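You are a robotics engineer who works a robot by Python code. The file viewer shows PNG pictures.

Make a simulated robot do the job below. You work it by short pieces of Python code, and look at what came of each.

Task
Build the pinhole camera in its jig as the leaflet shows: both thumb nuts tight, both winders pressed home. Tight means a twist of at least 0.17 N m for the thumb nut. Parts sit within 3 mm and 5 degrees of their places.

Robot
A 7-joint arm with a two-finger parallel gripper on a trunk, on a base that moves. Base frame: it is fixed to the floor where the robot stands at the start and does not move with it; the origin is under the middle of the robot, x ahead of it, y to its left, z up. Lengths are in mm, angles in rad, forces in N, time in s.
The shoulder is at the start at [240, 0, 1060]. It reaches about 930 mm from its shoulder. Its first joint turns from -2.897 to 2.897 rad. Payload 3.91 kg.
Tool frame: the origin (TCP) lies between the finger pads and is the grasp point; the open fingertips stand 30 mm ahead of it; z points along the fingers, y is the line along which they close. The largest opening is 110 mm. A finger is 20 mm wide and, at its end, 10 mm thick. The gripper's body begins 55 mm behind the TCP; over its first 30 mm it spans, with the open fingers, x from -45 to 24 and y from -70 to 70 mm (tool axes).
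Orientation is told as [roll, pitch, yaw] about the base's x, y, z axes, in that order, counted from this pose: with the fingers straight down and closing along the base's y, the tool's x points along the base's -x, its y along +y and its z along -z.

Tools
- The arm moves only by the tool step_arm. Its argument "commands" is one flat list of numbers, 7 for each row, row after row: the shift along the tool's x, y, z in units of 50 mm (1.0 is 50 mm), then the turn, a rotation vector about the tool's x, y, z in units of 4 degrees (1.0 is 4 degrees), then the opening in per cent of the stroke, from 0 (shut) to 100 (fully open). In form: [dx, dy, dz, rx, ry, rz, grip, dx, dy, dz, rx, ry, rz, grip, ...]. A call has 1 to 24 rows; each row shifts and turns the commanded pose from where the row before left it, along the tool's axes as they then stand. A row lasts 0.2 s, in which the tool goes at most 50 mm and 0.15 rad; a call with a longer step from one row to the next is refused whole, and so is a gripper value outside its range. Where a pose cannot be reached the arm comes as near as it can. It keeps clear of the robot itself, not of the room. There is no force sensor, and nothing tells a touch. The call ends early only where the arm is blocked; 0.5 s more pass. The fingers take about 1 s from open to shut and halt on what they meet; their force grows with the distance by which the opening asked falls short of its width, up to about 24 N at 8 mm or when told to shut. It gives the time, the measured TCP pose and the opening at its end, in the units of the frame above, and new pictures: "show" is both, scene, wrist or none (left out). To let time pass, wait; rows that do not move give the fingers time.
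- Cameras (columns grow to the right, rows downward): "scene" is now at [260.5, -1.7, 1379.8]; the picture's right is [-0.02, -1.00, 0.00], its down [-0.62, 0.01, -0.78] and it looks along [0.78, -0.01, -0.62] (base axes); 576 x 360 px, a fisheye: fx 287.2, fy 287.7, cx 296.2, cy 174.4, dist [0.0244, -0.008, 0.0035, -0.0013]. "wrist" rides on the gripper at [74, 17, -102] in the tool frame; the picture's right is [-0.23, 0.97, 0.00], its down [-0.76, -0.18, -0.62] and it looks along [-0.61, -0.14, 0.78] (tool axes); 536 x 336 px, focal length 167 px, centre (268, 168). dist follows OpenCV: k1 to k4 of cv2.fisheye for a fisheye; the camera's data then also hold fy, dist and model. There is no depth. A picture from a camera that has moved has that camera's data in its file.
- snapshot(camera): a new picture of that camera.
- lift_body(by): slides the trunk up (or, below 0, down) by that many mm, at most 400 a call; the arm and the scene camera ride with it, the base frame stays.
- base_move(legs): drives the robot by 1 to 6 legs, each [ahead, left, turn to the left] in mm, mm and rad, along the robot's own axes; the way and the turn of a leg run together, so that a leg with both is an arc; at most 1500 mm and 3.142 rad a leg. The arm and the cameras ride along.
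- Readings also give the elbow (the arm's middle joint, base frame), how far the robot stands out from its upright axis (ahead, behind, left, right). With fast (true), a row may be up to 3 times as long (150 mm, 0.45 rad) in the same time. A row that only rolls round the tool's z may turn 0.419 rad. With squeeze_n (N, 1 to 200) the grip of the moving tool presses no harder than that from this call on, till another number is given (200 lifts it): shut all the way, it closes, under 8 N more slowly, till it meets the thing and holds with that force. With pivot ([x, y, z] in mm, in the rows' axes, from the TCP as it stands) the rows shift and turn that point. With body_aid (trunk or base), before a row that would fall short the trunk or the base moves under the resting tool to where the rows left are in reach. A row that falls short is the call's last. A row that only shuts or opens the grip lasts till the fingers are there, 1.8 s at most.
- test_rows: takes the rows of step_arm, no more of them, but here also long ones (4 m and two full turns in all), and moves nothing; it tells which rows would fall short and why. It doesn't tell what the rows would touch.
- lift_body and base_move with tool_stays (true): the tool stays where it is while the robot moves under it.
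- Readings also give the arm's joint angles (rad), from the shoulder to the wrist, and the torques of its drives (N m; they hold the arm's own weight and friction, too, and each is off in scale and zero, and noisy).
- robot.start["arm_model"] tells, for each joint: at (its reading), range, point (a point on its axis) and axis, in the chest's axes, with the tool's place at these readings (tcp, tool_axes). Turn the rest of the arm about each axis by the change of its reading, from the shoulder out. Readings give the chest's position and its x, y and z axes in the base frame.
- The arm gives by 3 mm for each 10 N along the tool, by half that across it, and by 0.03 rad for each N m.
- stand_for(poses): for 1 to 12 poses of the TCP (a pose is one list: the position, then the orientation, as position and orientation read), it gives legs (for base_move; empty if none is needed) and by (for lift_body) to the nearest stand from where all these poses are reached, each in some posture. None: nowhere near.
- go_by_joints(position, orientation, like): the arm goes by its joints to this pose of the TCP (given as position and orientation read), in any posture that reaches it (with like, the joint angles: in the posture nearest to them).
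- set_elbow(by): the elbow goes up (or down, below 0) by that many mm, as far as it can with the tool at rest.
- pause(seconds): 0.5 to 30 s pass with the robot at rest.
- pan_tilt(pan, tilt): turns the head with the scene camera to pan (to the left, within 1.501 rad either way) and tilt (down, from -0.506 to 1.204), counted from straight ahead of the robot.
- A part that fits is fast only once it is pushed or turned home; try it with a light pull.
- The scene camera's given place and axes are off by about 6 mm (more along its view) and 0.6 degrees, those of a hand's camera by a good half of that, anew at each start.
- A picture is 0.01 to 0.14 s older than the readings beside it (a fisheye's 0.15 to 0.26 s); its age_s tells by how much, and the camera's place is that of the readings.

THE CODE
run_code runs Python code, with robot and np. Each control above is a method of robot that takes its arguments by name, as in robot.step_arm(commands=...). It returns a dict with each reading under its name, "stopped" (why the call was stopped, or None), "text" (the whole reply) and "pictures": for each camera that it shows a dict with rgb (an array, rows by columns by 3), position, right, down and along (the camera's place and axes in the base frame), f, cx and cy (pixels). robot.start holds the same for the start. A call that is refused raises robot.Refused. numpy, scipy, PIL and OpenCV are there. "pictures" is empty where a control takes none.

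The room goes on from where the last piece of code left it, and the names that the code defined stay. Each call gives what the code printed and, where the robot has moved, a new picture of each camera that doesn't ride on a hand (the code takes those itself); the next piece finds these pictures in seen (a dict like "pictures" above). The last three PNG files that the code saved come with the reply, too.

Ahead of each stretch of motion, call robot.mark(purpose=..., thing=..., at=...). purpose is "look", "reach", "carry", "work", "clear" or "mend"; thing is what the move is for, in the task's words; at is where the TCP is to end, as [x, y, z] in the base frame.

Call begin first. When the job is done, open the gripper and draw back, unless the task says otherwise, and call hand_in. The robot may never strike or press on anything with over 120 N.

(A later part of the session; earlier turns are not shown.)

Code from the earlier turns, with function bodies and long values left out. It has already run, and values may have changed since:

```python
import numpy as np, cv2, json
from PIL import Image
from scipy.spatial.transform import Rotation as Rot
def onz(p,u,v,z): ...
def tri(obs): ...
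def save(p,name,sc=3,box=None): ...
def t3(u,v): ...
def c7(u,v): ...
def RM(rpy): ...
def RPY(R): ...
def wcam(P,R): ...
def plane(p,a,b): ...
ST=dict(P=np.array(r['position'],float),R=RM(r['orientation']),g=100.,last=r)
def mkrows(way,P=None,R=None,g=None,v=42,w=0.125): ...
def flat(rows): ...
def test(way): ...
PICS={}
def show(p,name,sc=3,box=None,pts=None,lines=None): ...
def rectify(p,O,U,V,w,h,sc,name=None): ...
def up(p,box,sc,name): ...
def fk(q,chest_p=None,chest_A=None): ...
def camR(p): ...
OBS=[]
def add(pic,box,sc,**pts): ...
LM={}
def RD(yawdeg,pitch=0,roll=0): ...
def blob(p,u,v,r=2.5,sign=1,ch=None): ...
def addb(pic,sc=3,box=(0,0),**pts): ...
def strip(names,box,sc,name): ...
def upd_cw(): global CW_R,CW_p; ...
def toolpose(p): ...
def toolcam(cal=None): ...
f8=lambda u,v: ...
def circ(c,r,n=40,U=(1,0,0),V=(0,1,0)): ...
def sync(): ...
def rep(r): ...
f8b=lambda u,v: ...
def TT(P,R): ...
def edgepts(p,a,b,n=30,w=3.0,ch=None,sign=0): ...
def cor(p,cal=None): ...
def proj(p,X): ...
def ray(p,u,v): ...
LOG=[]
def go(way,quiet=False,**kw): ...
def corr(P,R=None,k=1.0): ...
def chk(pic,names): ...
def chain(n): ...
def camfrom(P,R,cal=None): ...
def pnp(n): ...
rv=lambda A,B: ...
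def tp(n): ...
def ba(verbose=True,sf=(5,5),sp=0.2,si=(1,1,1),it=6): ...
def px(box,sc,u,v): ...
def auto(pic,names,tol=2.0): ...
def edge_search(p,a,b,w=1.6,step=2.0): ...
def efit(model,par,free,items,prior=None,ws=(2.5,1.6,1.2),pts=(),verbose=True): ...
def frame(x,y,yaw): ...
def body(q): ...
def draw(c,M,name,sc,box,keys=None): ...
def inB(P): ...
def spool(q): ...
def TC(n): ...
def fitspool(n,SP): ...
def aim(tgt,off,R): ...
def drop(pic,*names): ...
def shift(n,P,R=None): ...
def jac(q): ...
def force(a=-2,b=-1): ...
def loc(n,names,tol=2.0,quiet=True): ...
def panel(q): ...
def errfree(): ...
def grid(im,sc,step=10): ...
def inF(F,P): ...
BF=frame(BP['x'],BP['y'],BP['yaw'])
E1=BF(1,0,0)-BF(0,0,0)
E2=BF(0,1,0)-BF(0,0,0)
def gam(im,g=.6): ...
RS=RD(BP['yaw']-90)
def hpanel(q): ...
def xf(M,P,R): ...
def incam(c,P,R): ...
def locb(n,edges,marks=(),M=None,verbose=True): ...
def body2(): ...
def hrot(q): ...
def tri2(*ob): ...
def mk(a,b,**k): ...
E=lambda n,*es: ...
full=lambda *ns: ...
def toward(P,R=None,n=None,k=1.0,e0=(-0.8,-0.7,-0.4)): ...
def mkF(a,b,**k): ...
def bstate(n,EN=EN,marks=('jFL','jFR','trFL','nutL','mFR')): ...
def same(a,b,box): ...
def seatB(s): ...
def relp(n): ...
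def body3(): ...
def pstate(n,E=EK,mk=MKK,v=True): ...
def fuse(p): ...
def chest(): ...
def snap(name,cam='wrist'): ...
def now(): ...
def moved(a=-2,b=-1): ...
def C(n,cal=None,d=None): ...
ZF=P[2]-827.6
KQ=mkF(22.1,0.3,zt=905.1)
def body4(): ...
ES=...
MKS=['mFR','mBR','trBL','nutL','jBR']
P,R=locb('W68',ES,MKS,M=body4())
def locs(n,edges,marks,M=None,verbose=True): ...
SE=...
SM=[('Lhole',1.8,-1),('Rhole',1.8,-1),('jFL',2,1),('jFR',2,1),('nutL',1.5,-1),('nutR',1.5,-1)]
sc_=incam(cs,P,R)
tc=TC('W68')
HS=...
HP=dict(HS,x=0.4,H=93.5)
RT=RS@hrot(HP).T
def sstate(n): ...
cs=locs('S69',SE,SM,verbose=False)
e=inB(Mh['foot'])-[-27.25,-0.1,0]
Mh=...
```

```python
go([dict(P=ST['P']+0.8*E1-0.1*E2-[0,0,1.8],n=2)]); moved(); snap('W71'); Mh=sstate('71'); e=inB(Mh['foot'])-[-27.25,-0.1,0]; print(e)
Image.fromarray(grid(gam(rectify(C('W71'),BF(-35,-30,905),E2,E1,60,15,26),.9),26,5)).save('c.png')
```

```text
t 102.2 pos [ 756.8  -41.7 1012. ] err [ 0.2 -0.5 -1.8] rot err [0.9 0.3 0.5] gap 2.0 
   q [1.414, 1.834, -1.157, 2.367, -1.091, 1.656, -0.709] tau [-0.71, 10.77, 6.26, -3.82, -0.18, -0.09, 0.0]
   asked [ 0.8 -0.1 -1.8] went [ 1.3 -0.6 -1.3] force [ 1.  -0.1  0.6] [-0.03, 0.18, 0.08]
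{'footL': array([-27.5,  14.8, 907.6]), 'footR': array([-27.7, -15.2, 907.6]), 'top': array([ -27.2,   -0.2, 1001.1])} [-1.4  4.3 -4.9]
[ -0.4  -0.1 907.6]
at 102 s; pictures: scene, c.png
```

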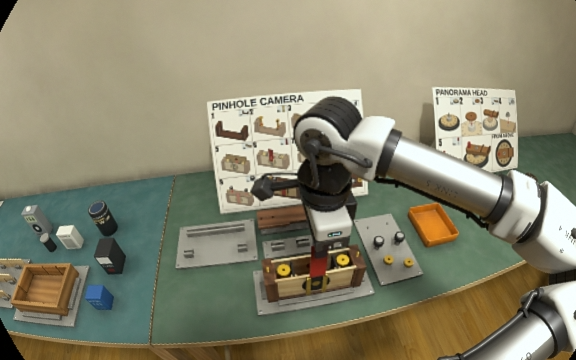

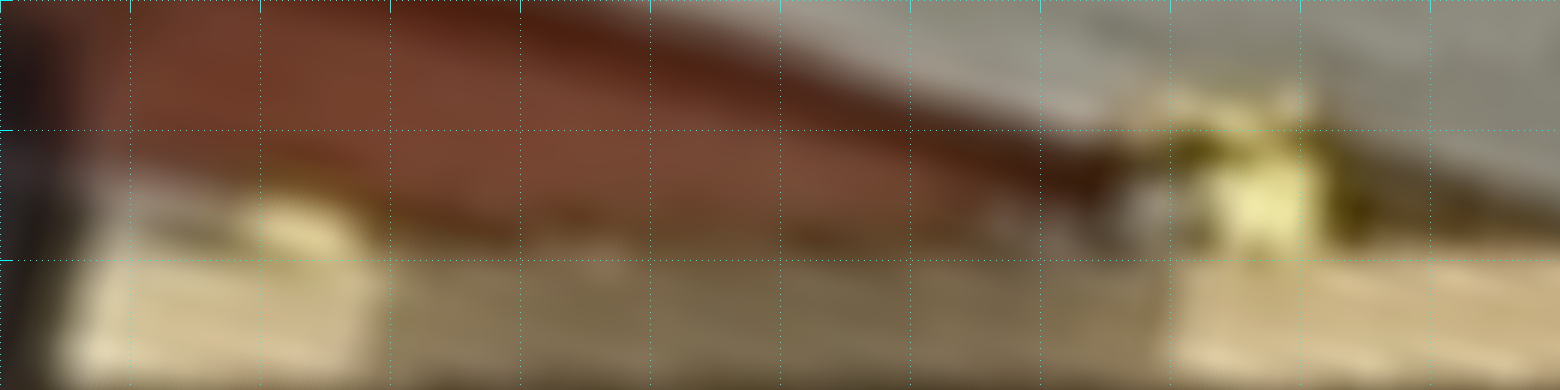

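```python
go([dict(P=ST['P']+0.3*E1+0.4*E2-[0,0,8],v=1.6)]); moved(); snap('W72'); snap('S72','scene'); Mh=sstate('72')
draw(C('W72'),Mh,'a.png',16,(250,80,300,150)); cs=locs('S72',SE,SM,verbose=False); draw(cs,Mh,'b.png',16,(295,235,340,300))
```

```text
t 103.7 pos [ 756.8  -40.2 1004.5] err [-0.1  0.5 -1.4] rot err [ 0.6 -0.4  1.3] gap 2.0 
   q [1.41, 1.827, -1.176, 2.377, -1.11, 1.644, -0.703] tau [-0.18, 10.68, 6.32, -3.25, -0.17, -0.11, 0.05]
   asked [ 0.3  0.4 -8. ] went [ 0.2  1.5 -7.5] force [-2.2 -0.2 -0.8] [0.13, -0.41, -0.05]
{'footL': array([-27.2,  15.8, 899.5]), 'footR': array([-27.3, -14.2, 899.5]), 'top': array([-26.8,   0.9, 993. ])} [-1.9  3.9 -4.1]
at 104 s; pictures: scene, a.png, b.png
```

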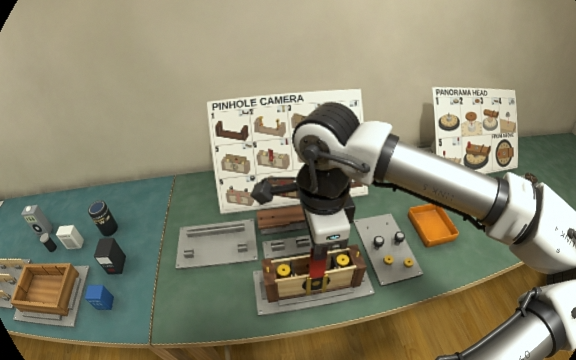

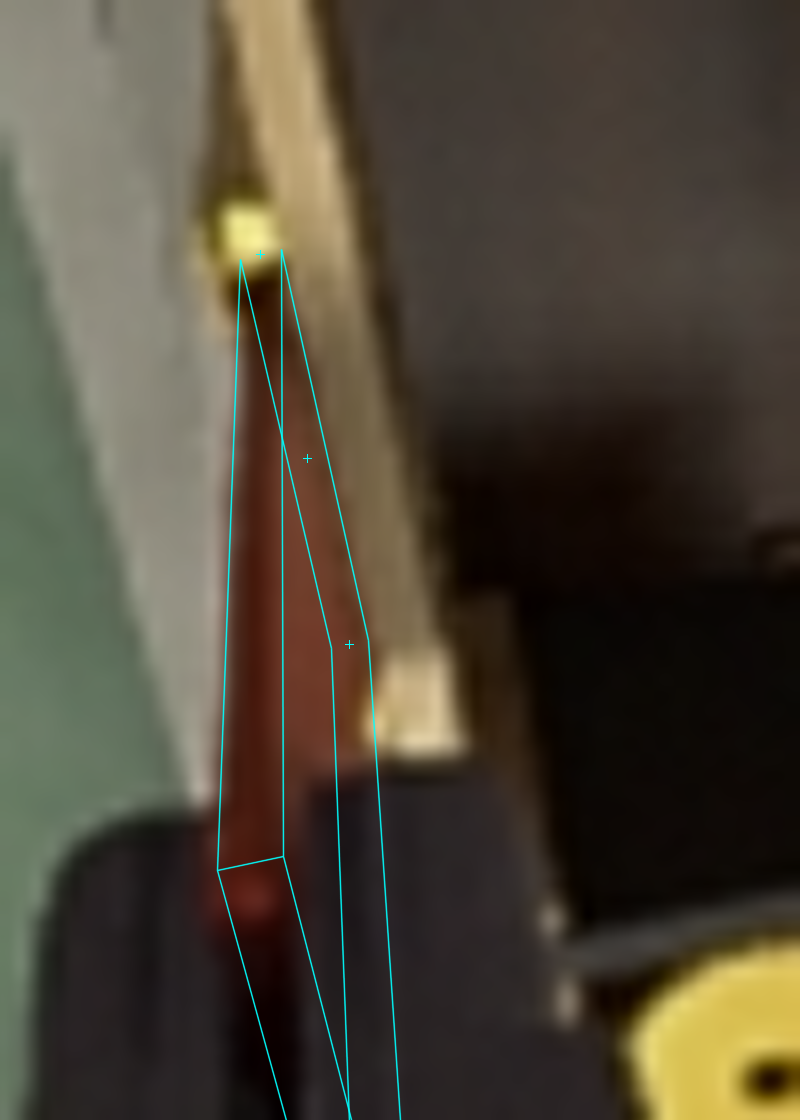

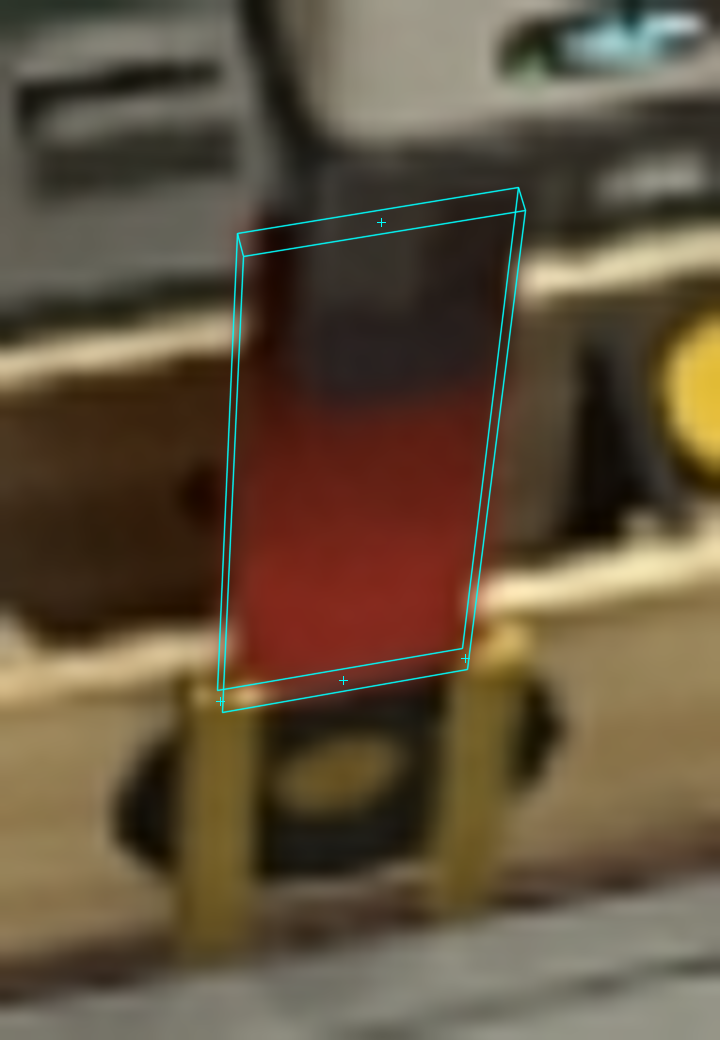

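```python
go([dict(P=ST['P']+0.3*E1-0.7*E2-[0,0,16],v=4)]); moved(); dz=LOG[-1]['P'][2]-LOG[-2]['P'][2]
if dz<-14.5 and abs(force()[0][2])<4:
    go([dict(P=ST['P']-[0,0,32],v=8),dict(P=ST['P']-[0,0,40],v=4)]); moved()
snap('W73'); snap('S73','scene'); P,R=tp('W73'); Mh=xf(hpanel(HP),P,R); print({k:inB(Mh[k]) for k in('footL','footR','top')},rv(R,RT))
draw(C('W73'),Mh,'a.png',8,(200,0,380,190)); cs=locs('S73',SE[:6],SM,verbose=False); draw(cs,Mh,'b.png',16,(290,245,345,305))
```

```text
t 105.1 pos [758.7 -41.1 988.6] err [ 1.4  0.2 -1.3] rot err [1.8 3.8 0.8] gap 2.0 
   q [1.407, 1.81, -1.222, 2.389, -1.15, 1.625, -0.702] tau [-0.86, 10.91, 6.43, -3.53, -0.56, -0.36, 0.0]
   asked [  0.3  -0.7 -16. ] went [  1.7  -1.3 -16. ] force [ 2.5  1.  -0.5] [-0.27, 0.01, 0.05]
t 106.5 pos [759.1 -40.9 948.6] err [ 1.8  0.4 -1.3] rot err [ 1.2 -0.7  0.7] gap 2.0 
   q [1.405, 1.77, -1.33, 2.435, -1.26, 1.571, -0.684] tau [-0.65, 11.38, 6.58, -2.66, -0.04, -0.01, 0.05]
   asked [  0.   0. -40.] went [  0.4   0.2 -39.9] force [-3.4  0.7  2. ] [-0.09, -0.08, -0.05]
{'footL': array([-25.5,  14.8, 843.8]), 'footR': array([-25.6, -15.2, 843.8]), 'top': array([-25.3,  -0.2, 937.3])} [-0.5  3.2 -1.3]
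at 107 s; pictures: scene, a.png, b.png
```

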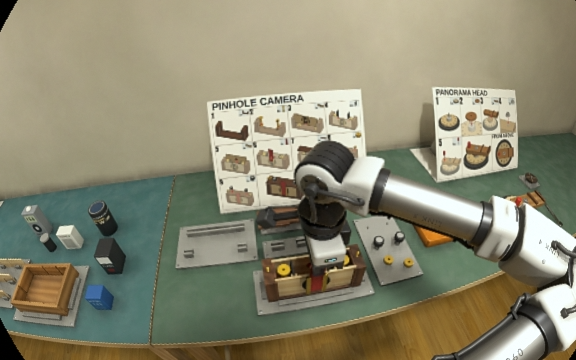

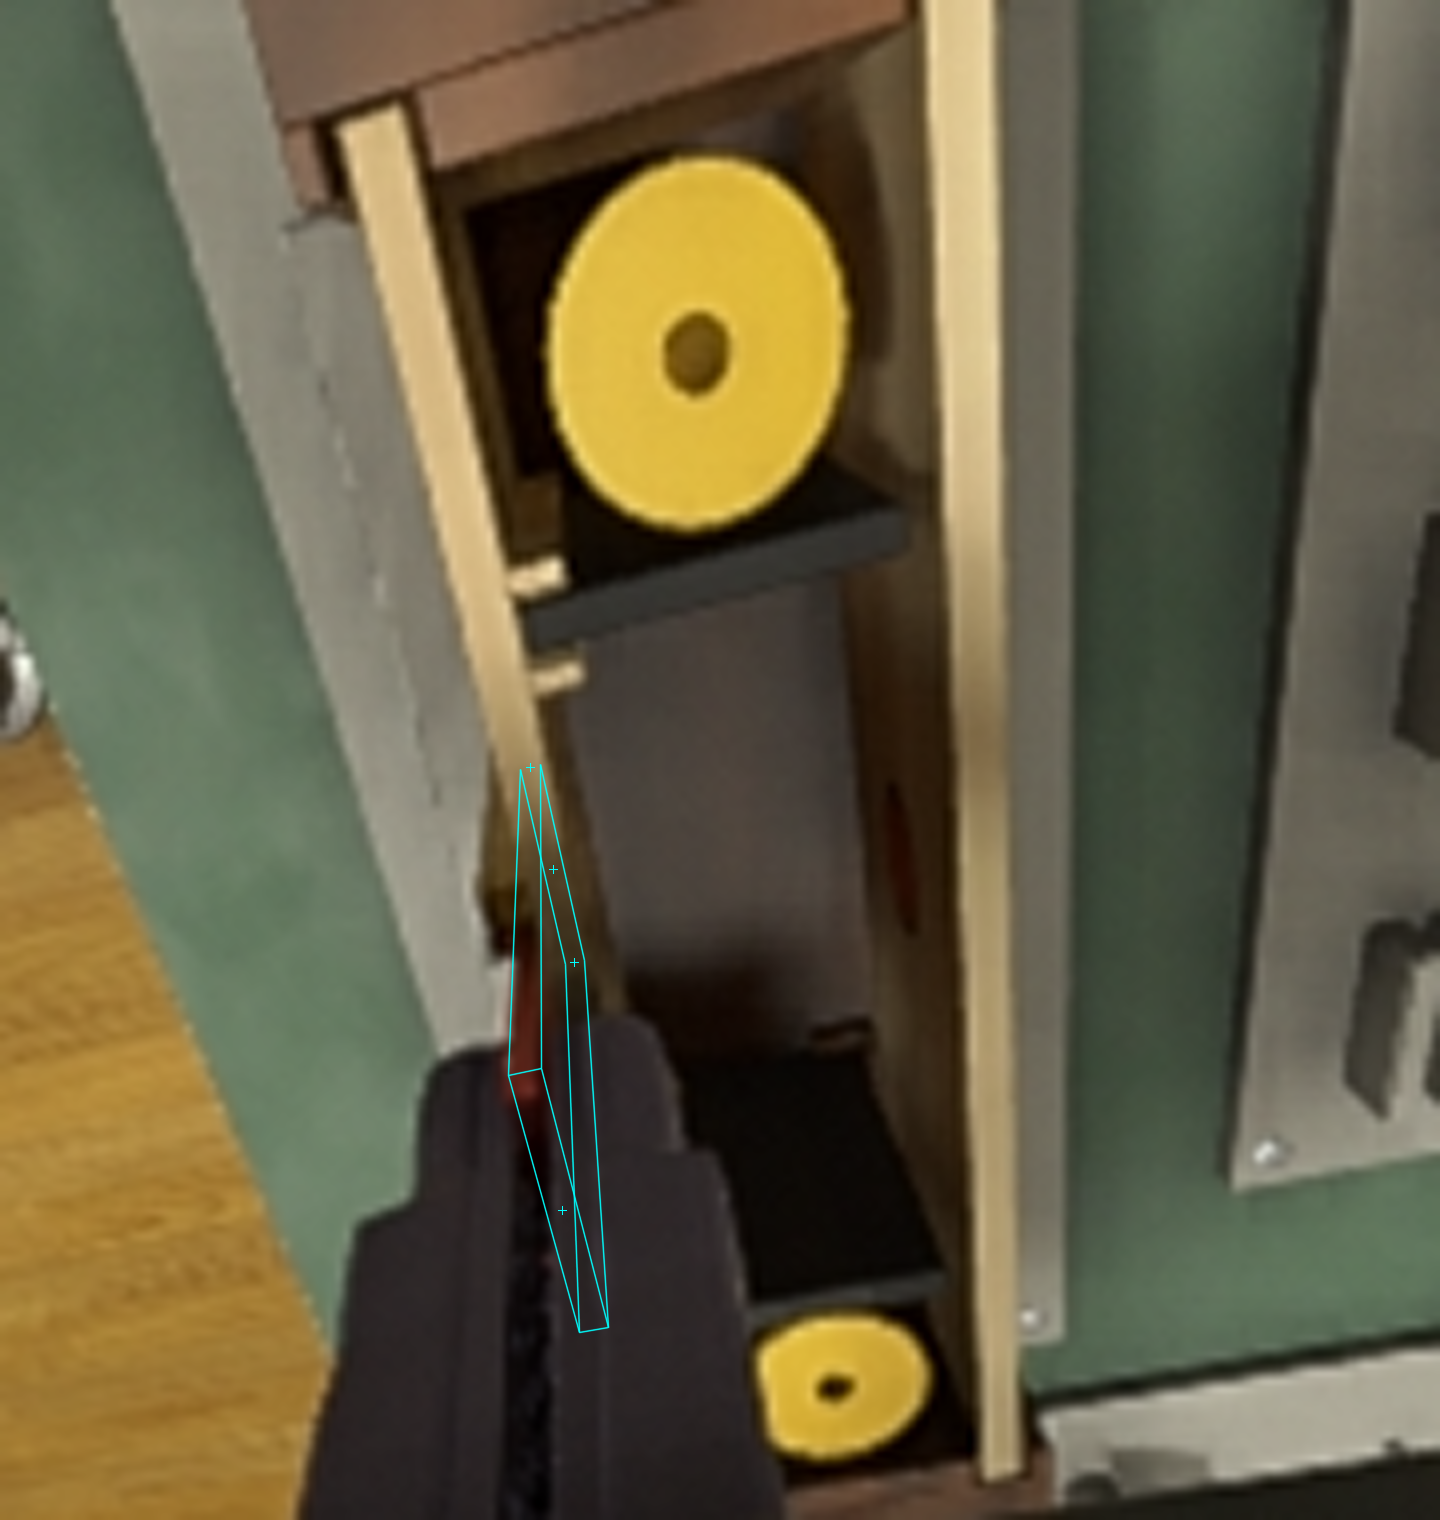

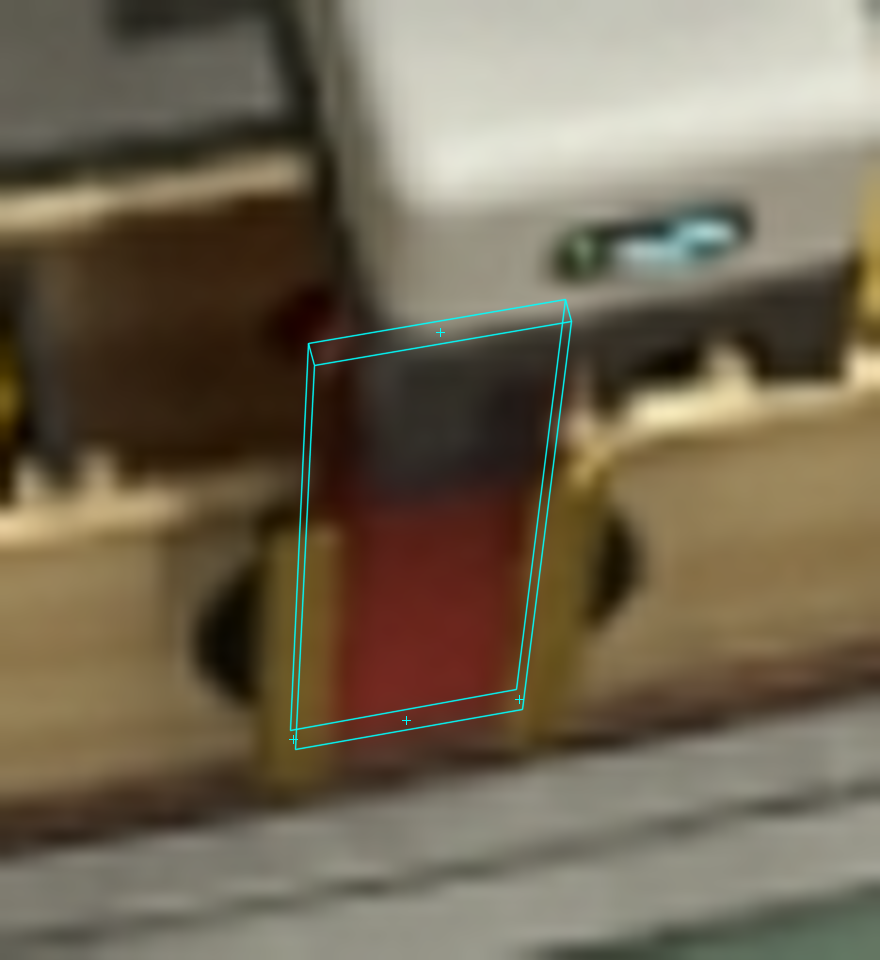

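```python
go([dict(P=ST['P']-0.8*E1-[0,0,8],v=2)]); moved(); P,R=now(); print(inB(xf(hpanel(HP),P,R)['foot']))
```

```text
t 107.6 pos [757.6 -41.1 944.2] err [1.1 0.4 2.3] rot err [ 1.5 -1.9  0.3] gap 2.0 
   q [1.408, 1.765, -1.34, 2.442, -1.272, 1.566, -0.682] tau [-0.71, 10.06, 3.89, -1.27, -0.2, -0.07, 0.07]
   asked [-0.8 -0.  -8. ] went [-1.5  0.1 -4.4] force [ -0.5   0.4 -10.8] [-0.05, -0.28, -0.01]
[-26.9  -0.1 839.4]
at 108 s; pictures: scene
```

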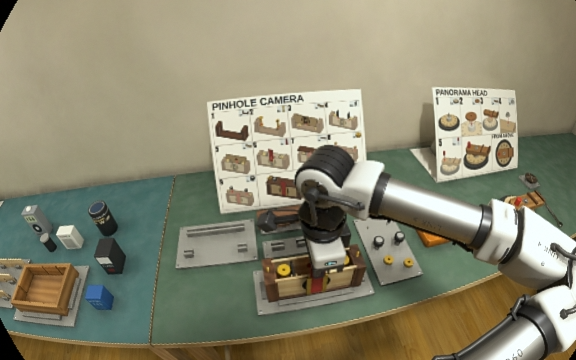

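```python
def lid(q):
    Rr=Rot.from_euler('z',q['yaw'],degrees=True).as_matrix()@Rot.from_rotvec([q['ra']/1000,q['rb']/1000,0]).as_matrix();o=np.array([q['x'],q['y'],q['zt']]);G=lambda a,b,z=0:o+Rr@np.array([a,b,z]);D=q['D'];L=q['L'];t=q['t'];n=q['nw'];M={}
    M['back']=(G(D,L),G(D,-L));M['front']=(G(-D,L),G(-D,-L));M['left']=(G(-D,L),G(D,L));M['right']=(G(-D,-L),G(D,-L))
    M['frontlow']=(G(-D,L,-t),G(-D,-L,-t));M['leftlow']=(G(-D,L,-t),G(D,L,-t));M['backlow']=(G(D,L,-t),G(D,-L,-t));M['notch']=(G(-q['nd'],n),G(-q['nd'],-n));M['nL']=(G(-D,n),G(-q['nd'],n));M['nR']=(G(-D,-n),G(-q['nd'],-n))
    for k,b in(('SL',q['sb']),('SR',-q['sb']),('WL',q['wb']),('WR',-q['wb'])): M[k]=G(0,b)
    M['c']=G(0,0); return M
LP=dict(x=976.35,y=-2.55,yaw=9.85,zt=846.5,ra=0,rb=0,D=29.4,L=99.8,t=5,nw=22,nd=24.5,sb=90,wb=60)
it=[(C('W34'),*e) for e in(('back',.05,.8),('left',.1,.9),('front',.03,.35),('notch',.1,.9),('nL',.1,.9),('leftlow',.2,.9))]+[(C('W65'),*e) for e in(('back',.6,.95),('right',.1,.9),('front',.65,.95),('notch',.5,.9))]+[(C('W9'),*e) for e in(('back',.05,.95),('right',.1,.9),('left',.1,.9),('frontlow',.03,.35),('front',.03,.35))]+[(C('W57'),*e) for e in(('frontlow',.65,.95),('front',.65,.95),('right',.1,.6))]+[(C('W2'),*e) for e in(('back',.05,.95),('right',.1,.9),('frontlow',.03,.35),('frontlow',.65,.95))]
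pts=[(C(o[0]),o[1][3:],o[2:],.3) for o in OBS if o[1].startswith('lid') and o[0][0]=='W']
LP=efit(lid,LP,['x','y','yaw','zt','D','L','t','nw','nd','sb','wb'],it,pts=pts,ws=(2,1.3),prior=dict(t=2)); print(inB([LP['x'],LP['y'],LP['zt']]))
draw(C('W34'),lid(LP),'a.png',8,(290,0,420,200)); draw(C('W57'),lid(LP),'b.png',10,(340,0,440,160))
for n,u,v in(('W34',*px((150,0),6,1565,0)),('W34',*px((150,0),6,1328,1088)),('W65',*px((200,40),8,1303,1053)),('W54',*px((170,0),7,1088,728))): print(inB(onz(C(n),u,v,825)))
print(tri([(C('W65'),*px((200,40),8,1303,1053)),(C('W6'),*t3(1128,397)),(C('W5'),*t3(1065,355)),(C('W15'),*t3(1147,215))])[0]); print(inB(tri([(C('W65'),*px((200,40),8,1303,1053)),(C('W6'),*t3(1128,397)),(C('W5'),*t3(1065,355)),(C('W15'),*t3(1147,215))])[0]))
```

```text
{'x': (975.87, 0.16), 'y': (-2.17, 0.1), 'yaw': (9.87, 0.05), 'zt': (846.8, 0.24), 'D': (29.73, 0.08), 'L': (100.44, 0.11), 't': (-0.33, 0.31), 'nw': (20.24, 0.36), 'nd': (25.43, 0.16), 'sb': (89.68, 0.15), 'wb': (59.82, 0.14)}
[('left', 28, -0.37), ('front', 30, 0.86), ('leftlow', 25, -0.42), ('front', 25, 0.73), ('front', 19, -0.33), ('right', 10, -0.36), ('frontlow', 15, 1.48)] [('SR', [-0.2, -1.0])]
[194.5   0.5 846.8]
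[251.2 121.6 825. ]
[ 250.1 -103.5  825. ]
[ 248.6 -222.   825. ]
[252.5 198.7 825. ]
[1067.1 -211.9  825.6]
[ 248.4 -221.7  825.6]
at 108 s; pictures: a.png, b.png
```

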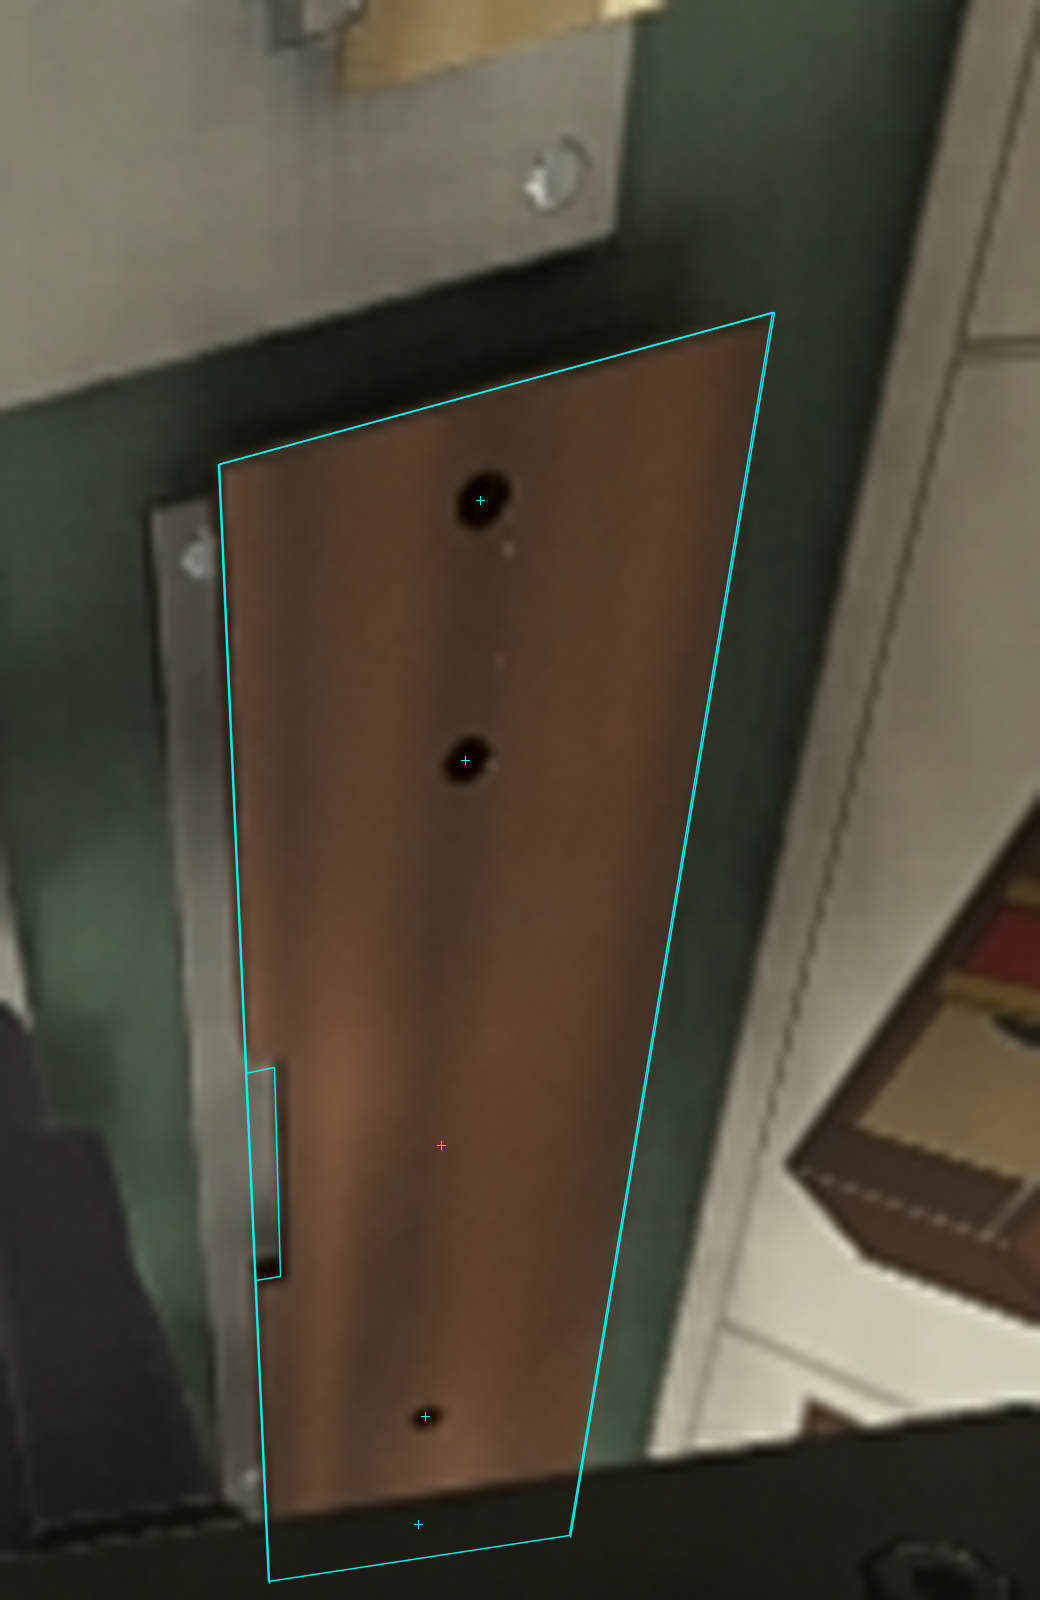

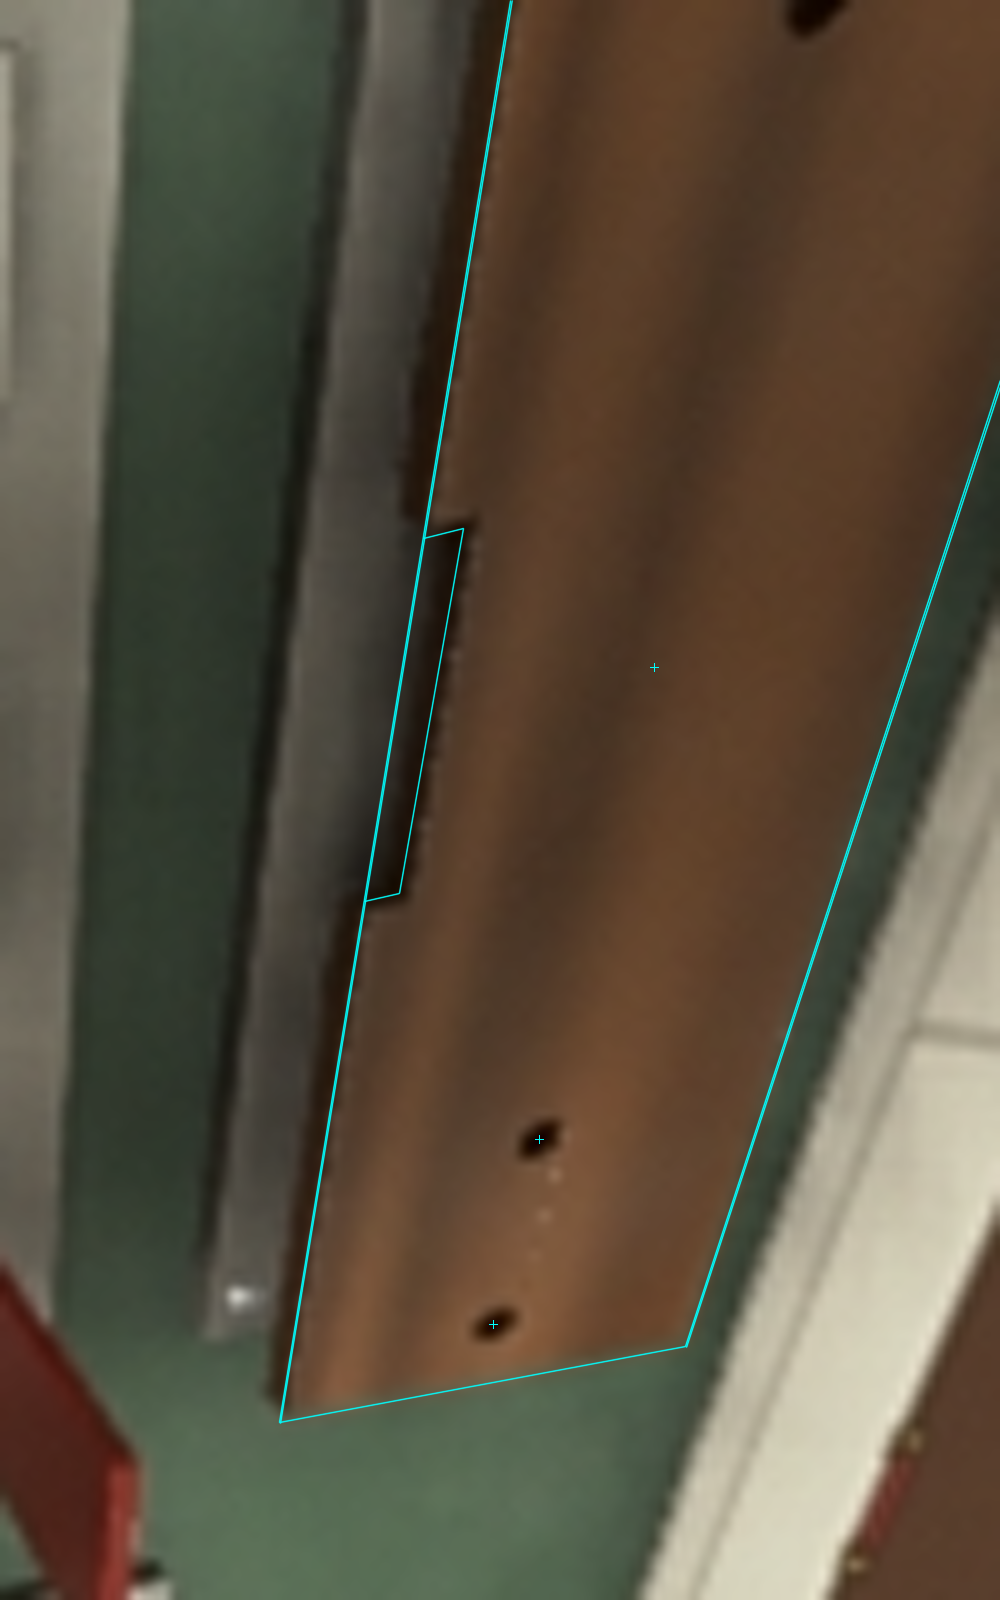

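```python
import inspect
print(ST['P'], ST['g'], inB(ST['P']))
print({k:np.round(v,1).tolist() for k,v in LM.items()})
print(LP)
```

```text
[756.5 -41.5 941.9] 0 [-28.4  -0.7 941.9]
{'jBL': [810.4, 88.1, 827.3], 'jBR': [851.0, -144.3, 827.8], 'jFL': [716.8, 72.0, 827.2], 'jFR': [757.2, -160.4, 827.4], 'lidSL': [961.0, 86.1, 846.2], 'lidSR': [991.7, -91.2, 846.6], 'lidWL': [966.0, 56.6, 846.3], 'lidWR': [986.6, -61.7, 846.5], 'mBL': [894.9, 72.4, 827.8], 'mFL': [859.6, 66.3, 827.6], 'mFR': [889.5, -107.1, 826.9], 'nutL': [830.2, -214.4, 840.1], 'nutR': [818.4, -261.5, 840.4], 'pBR': [974.1, 117.0, 821.1], 'pFL': [823.1, 278.3, 828.2], 'pFR': [854.6, 94.9, 828.0], 'red': [927.9, 202.1, 863.5], 'spL': [936.6, -183.7, 893.6], 'spR': [946.2, -239.7, 893.0], 'trBL': [960.6, -159.9, 826.1], 'trFL': [777.7, -191.3, 827.9], 'trFR': [793.8, -285.6, 827.2], 'wiL': [872.5, -195.3, 860.9], 'wiR': [882.3, -250.1, 861.7], 'lFR': [962.4, -94.1, 827.9], 'mBR': [925.1, -100.9, 826.7], 'lFL': [930.8, 78.7, 829.8]}
{'x': np.float64(975.8730091556129), 'y': np.float64(-2.170817514276269), 'yaw': np.float64(9.870591038831826), 'zt': np.float64(846.7966367122185), 'ra': 0, 'rb': 0, 'D': np.float64(29.731423496551297), 'L': np.float64(100.44460478135623), 't': np.float64(-0.3323166295414696), 'nw': np.float64(20.23620582425488), 'nd': np.float64(25.430823016279973), 'sb': np.float64(89.67966429782024), 'wb': np.float64(59.81503128127172)}
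at 108 s; pictures: none, as the robot has not moved
```

```python
s=snap('S74','scene');w=snap('W74')
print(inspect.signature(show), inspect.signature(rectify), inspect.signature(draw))
show(s,'a.png',2.5)
show(w,'b.png',2.5)
import os;print(sorted(f for f in os.listdir('.') if f.endswith('.png')), os.getcwd())
print(list(PICS.keys()))
```

```text
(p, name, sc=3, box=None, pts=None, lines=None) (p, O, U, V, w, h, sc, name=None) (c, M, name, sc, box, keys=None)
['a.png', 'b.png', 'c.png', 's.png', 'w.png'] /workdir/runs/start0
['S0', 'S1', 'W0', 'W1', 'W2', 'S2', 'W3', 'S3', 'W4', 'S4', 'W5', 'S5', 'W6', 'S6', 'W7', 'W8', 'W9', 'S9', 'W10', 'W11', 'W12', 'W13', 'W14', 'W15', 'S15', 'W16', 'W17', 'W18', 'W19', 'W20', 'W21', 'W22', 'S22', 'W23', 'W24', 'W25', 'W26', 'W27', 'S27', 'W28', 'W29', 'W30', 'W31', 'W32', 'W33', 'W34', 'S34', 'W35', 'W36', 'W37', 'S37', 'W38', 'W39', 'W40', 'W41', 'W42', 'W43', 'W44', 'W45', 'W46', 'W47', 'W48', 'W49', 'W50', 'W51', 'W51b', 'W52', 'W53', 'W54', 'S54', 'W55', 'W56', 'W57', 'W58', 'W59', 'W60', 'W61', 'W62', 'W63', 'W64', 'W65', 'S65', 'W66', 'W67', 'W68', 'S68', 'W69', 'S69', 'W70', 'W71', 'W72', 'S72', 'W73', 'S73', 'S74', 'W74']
at 108 s; pictures: a.png, b.png
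```

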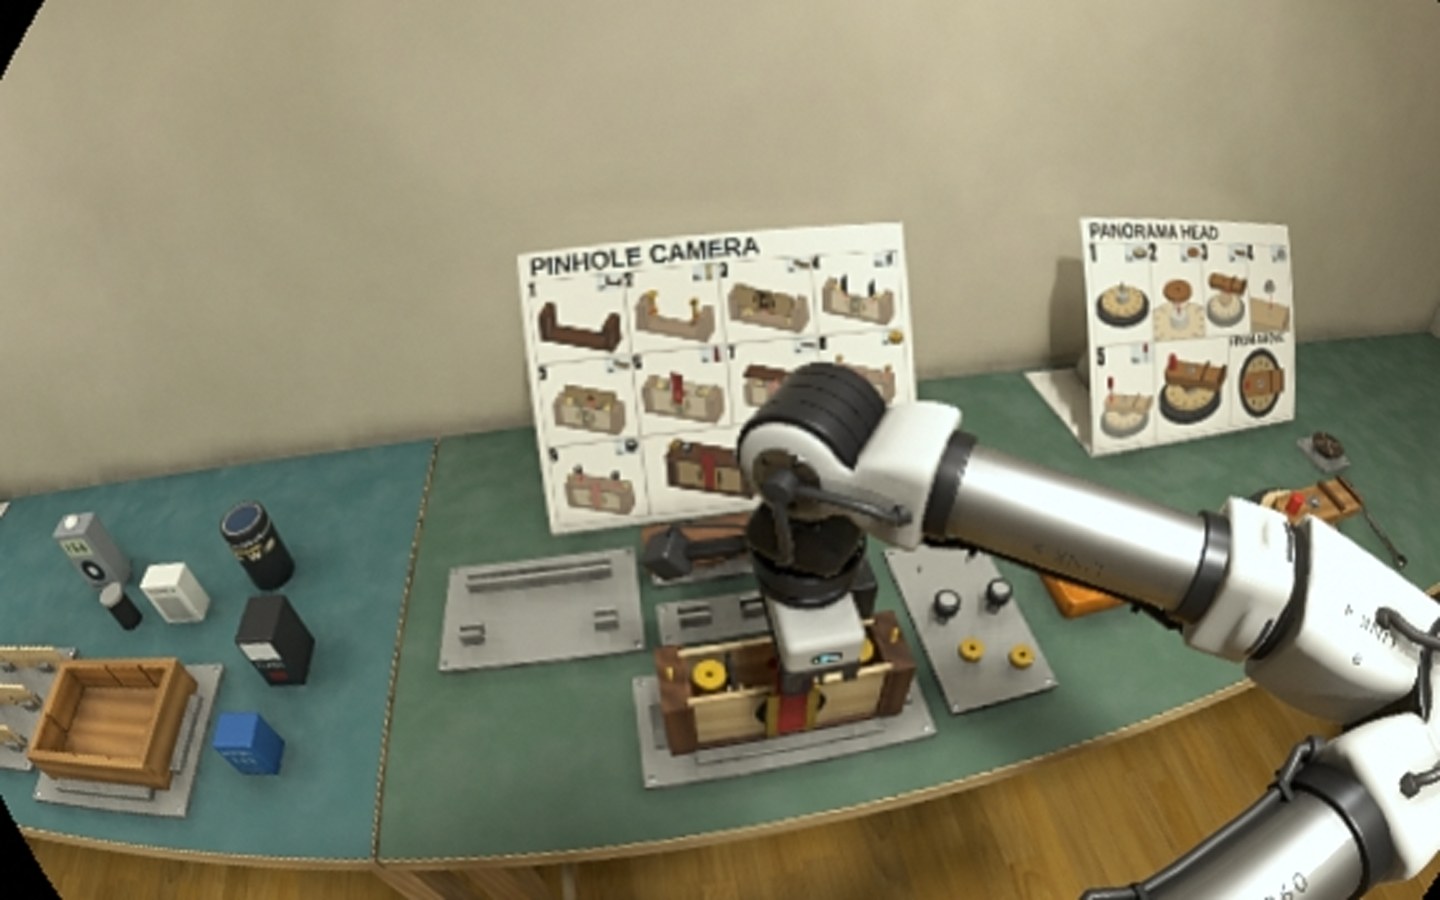

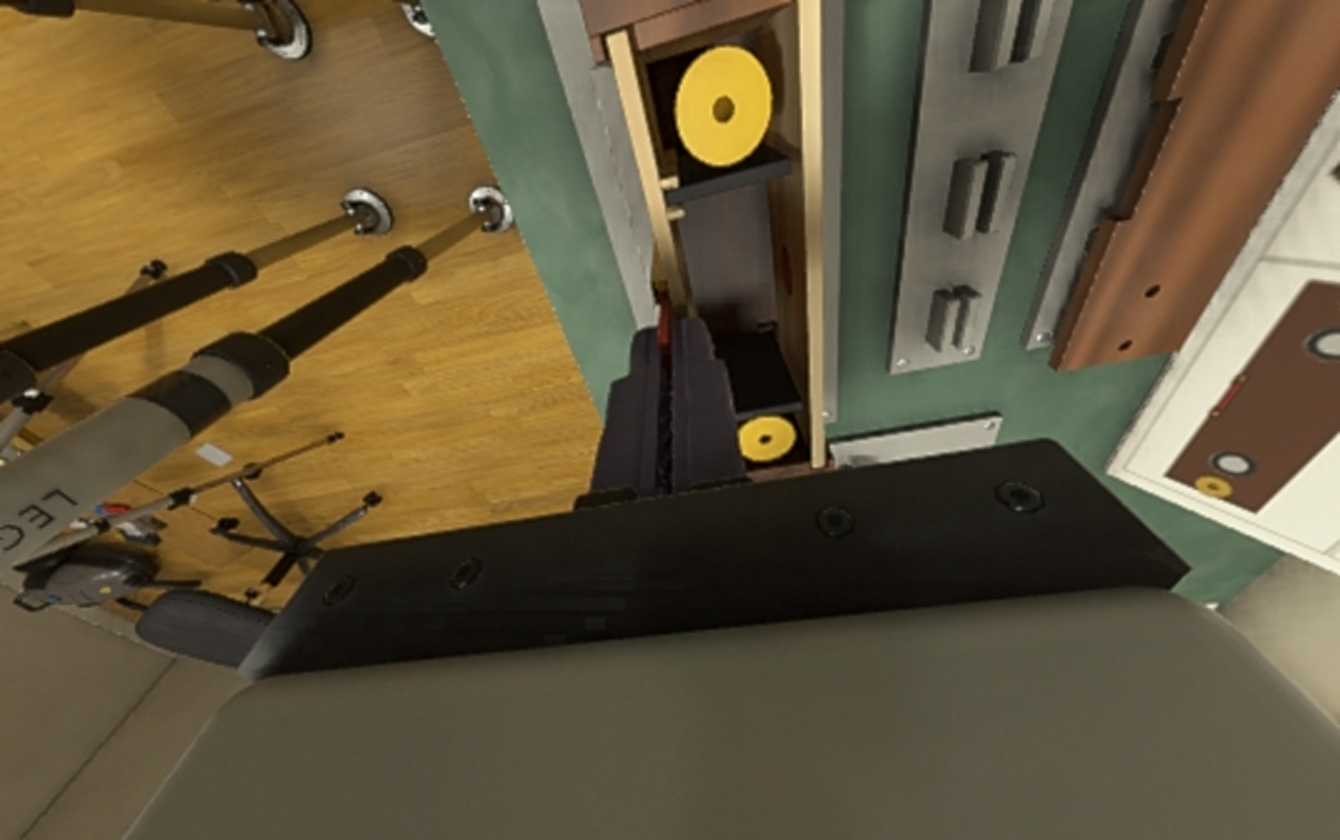

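```python
P0=ST['P'].copy()
RL=RD(9.87-90)
way1=[dict(P=P0+[0,0,3],g=16,n=1),dict(P=P0+[0,0,6],g=22,n=1),dict(P=P0+[0,0,42],g=40,v=25)]
way2=[dict(P=BF(30,10,992),R=RL,g=60,v=40),dict(P=BF(120,28,965),g=68,v=48),dict(P=BF(180,35,920),g=68,v=40),dict(P=BF(194.8,35,898)+[0.8,0.7,0.8],g=68,v=20)]
print(test(way1+way2))
robot.mark(purpose='clear',thing='shutter',at=(P0+[0,0,42]).tolist())
go(way1)
robot.mark(purpose='reach',thing='lid',at=BF(194.8,35,867).tolist())
go(way2)
w=snap('W75');show(w,'b.png',2.5)
s=snap('S75','scene');show(s,'a.png',5,(220,200,420,320))
```

```text
12 rows every row is in reach
None
t 108.8 pos [756.9 -40.1 981.2] err [ 0.4  1.4 -2.7] rot err [ 1.7 -0.9  0.8] gap 43.9 
   q [1.41, 1.801, -1.236, 2.407, -1.169, 1.614, -0.693] tau [-0.93, 11.48, 6.11, -3.42, -0.14, -0.04, 0.07]
t 110.9 pos [971.4  32.4 897.2] err [ 0.3 -0.2 -1.6] rot err [2.1 1.1 0.5] gap 75.1 
   q [0.827, 1.731, -1.604, 1.756, -1.417, 1.508, -0.817] tau [-0.32, 16.75, 8.79, -1.73, -0.19, -0.1, 0.0]
at 111 s; pictures: scene, b.png, a.png
```

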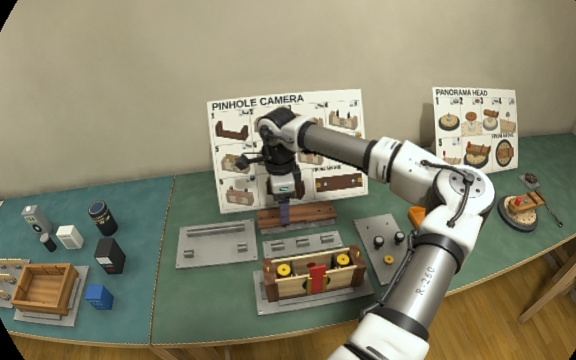

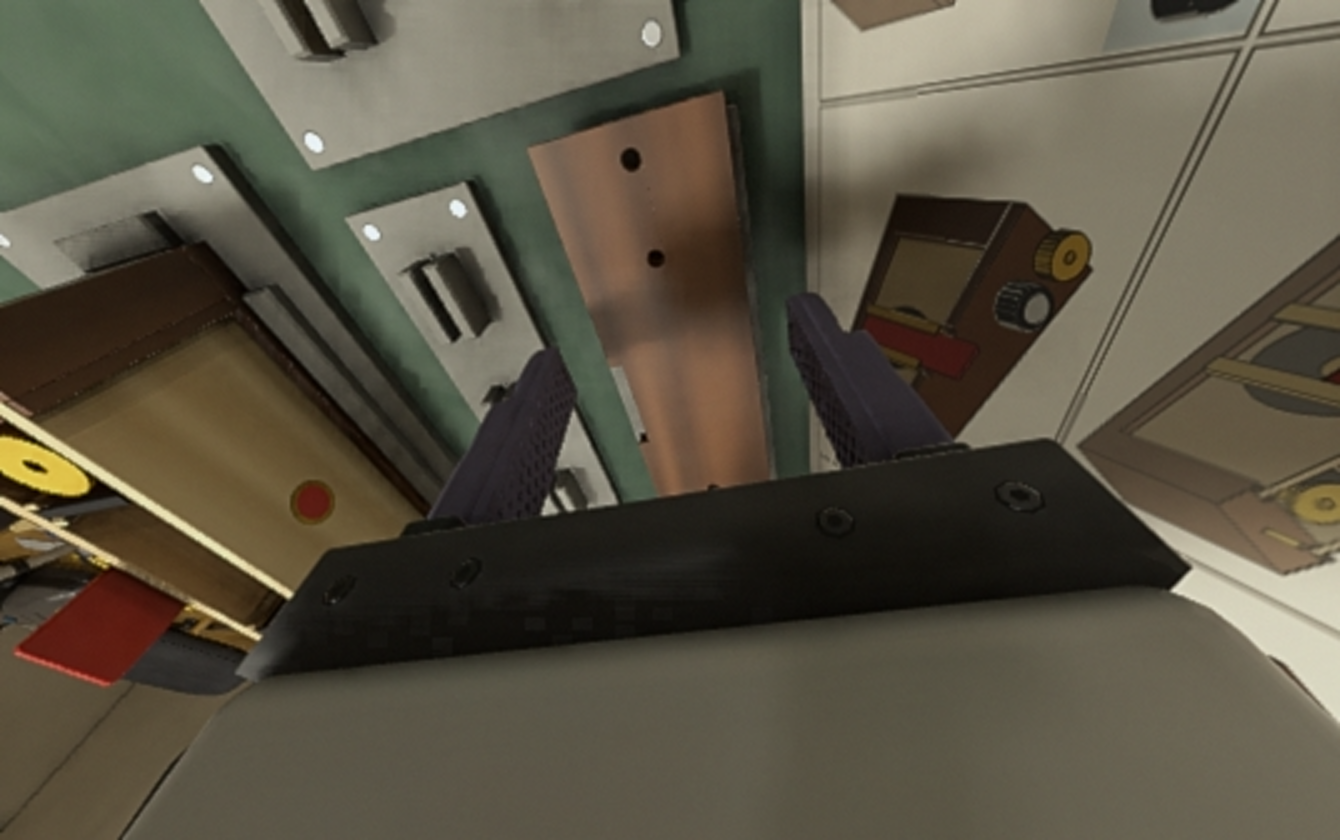

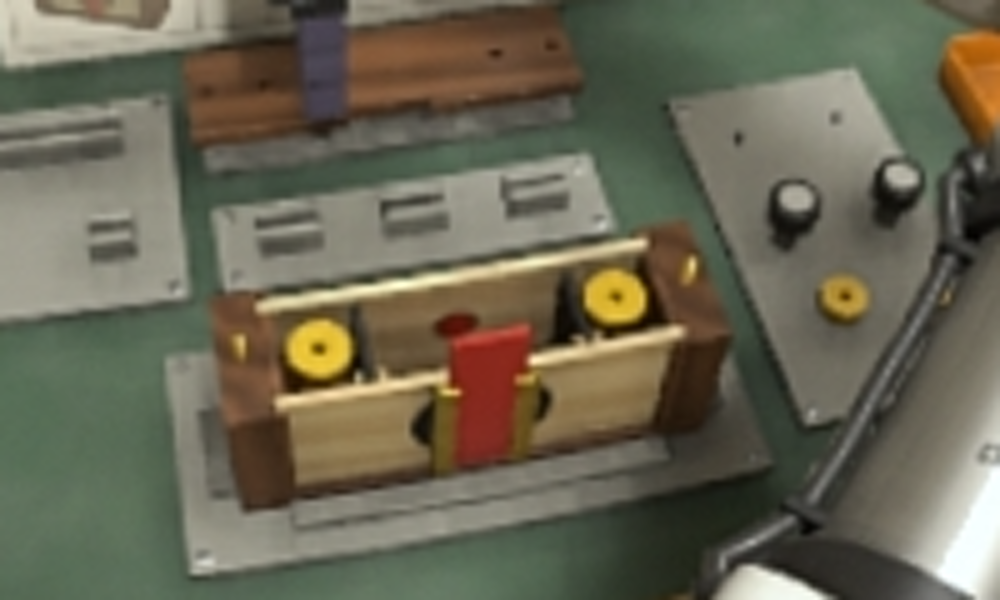

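```python
P,R=loc('W75',['mFL','mBL','pFR','pBR','jBL','jFL','lidSL','lidWL'])
print(inB(P),rv(R,RL))
LP2=dict(LP);LP2['t']=4.5
draw(C('W75'),lid(LP2),'c.png',6,(190,20,330,210))
show(PICS['W75'],'b.png',7,(335,60,470,190))
```

```text
W75 loc 6 rms 0.15 [-0.4 -0.  -0.3 -0.1 -0.3  0.4] []
[195.6  35.4 896.9] [2.  0.9 0.9]
at 111 s; pictures: c.png, b.png
```

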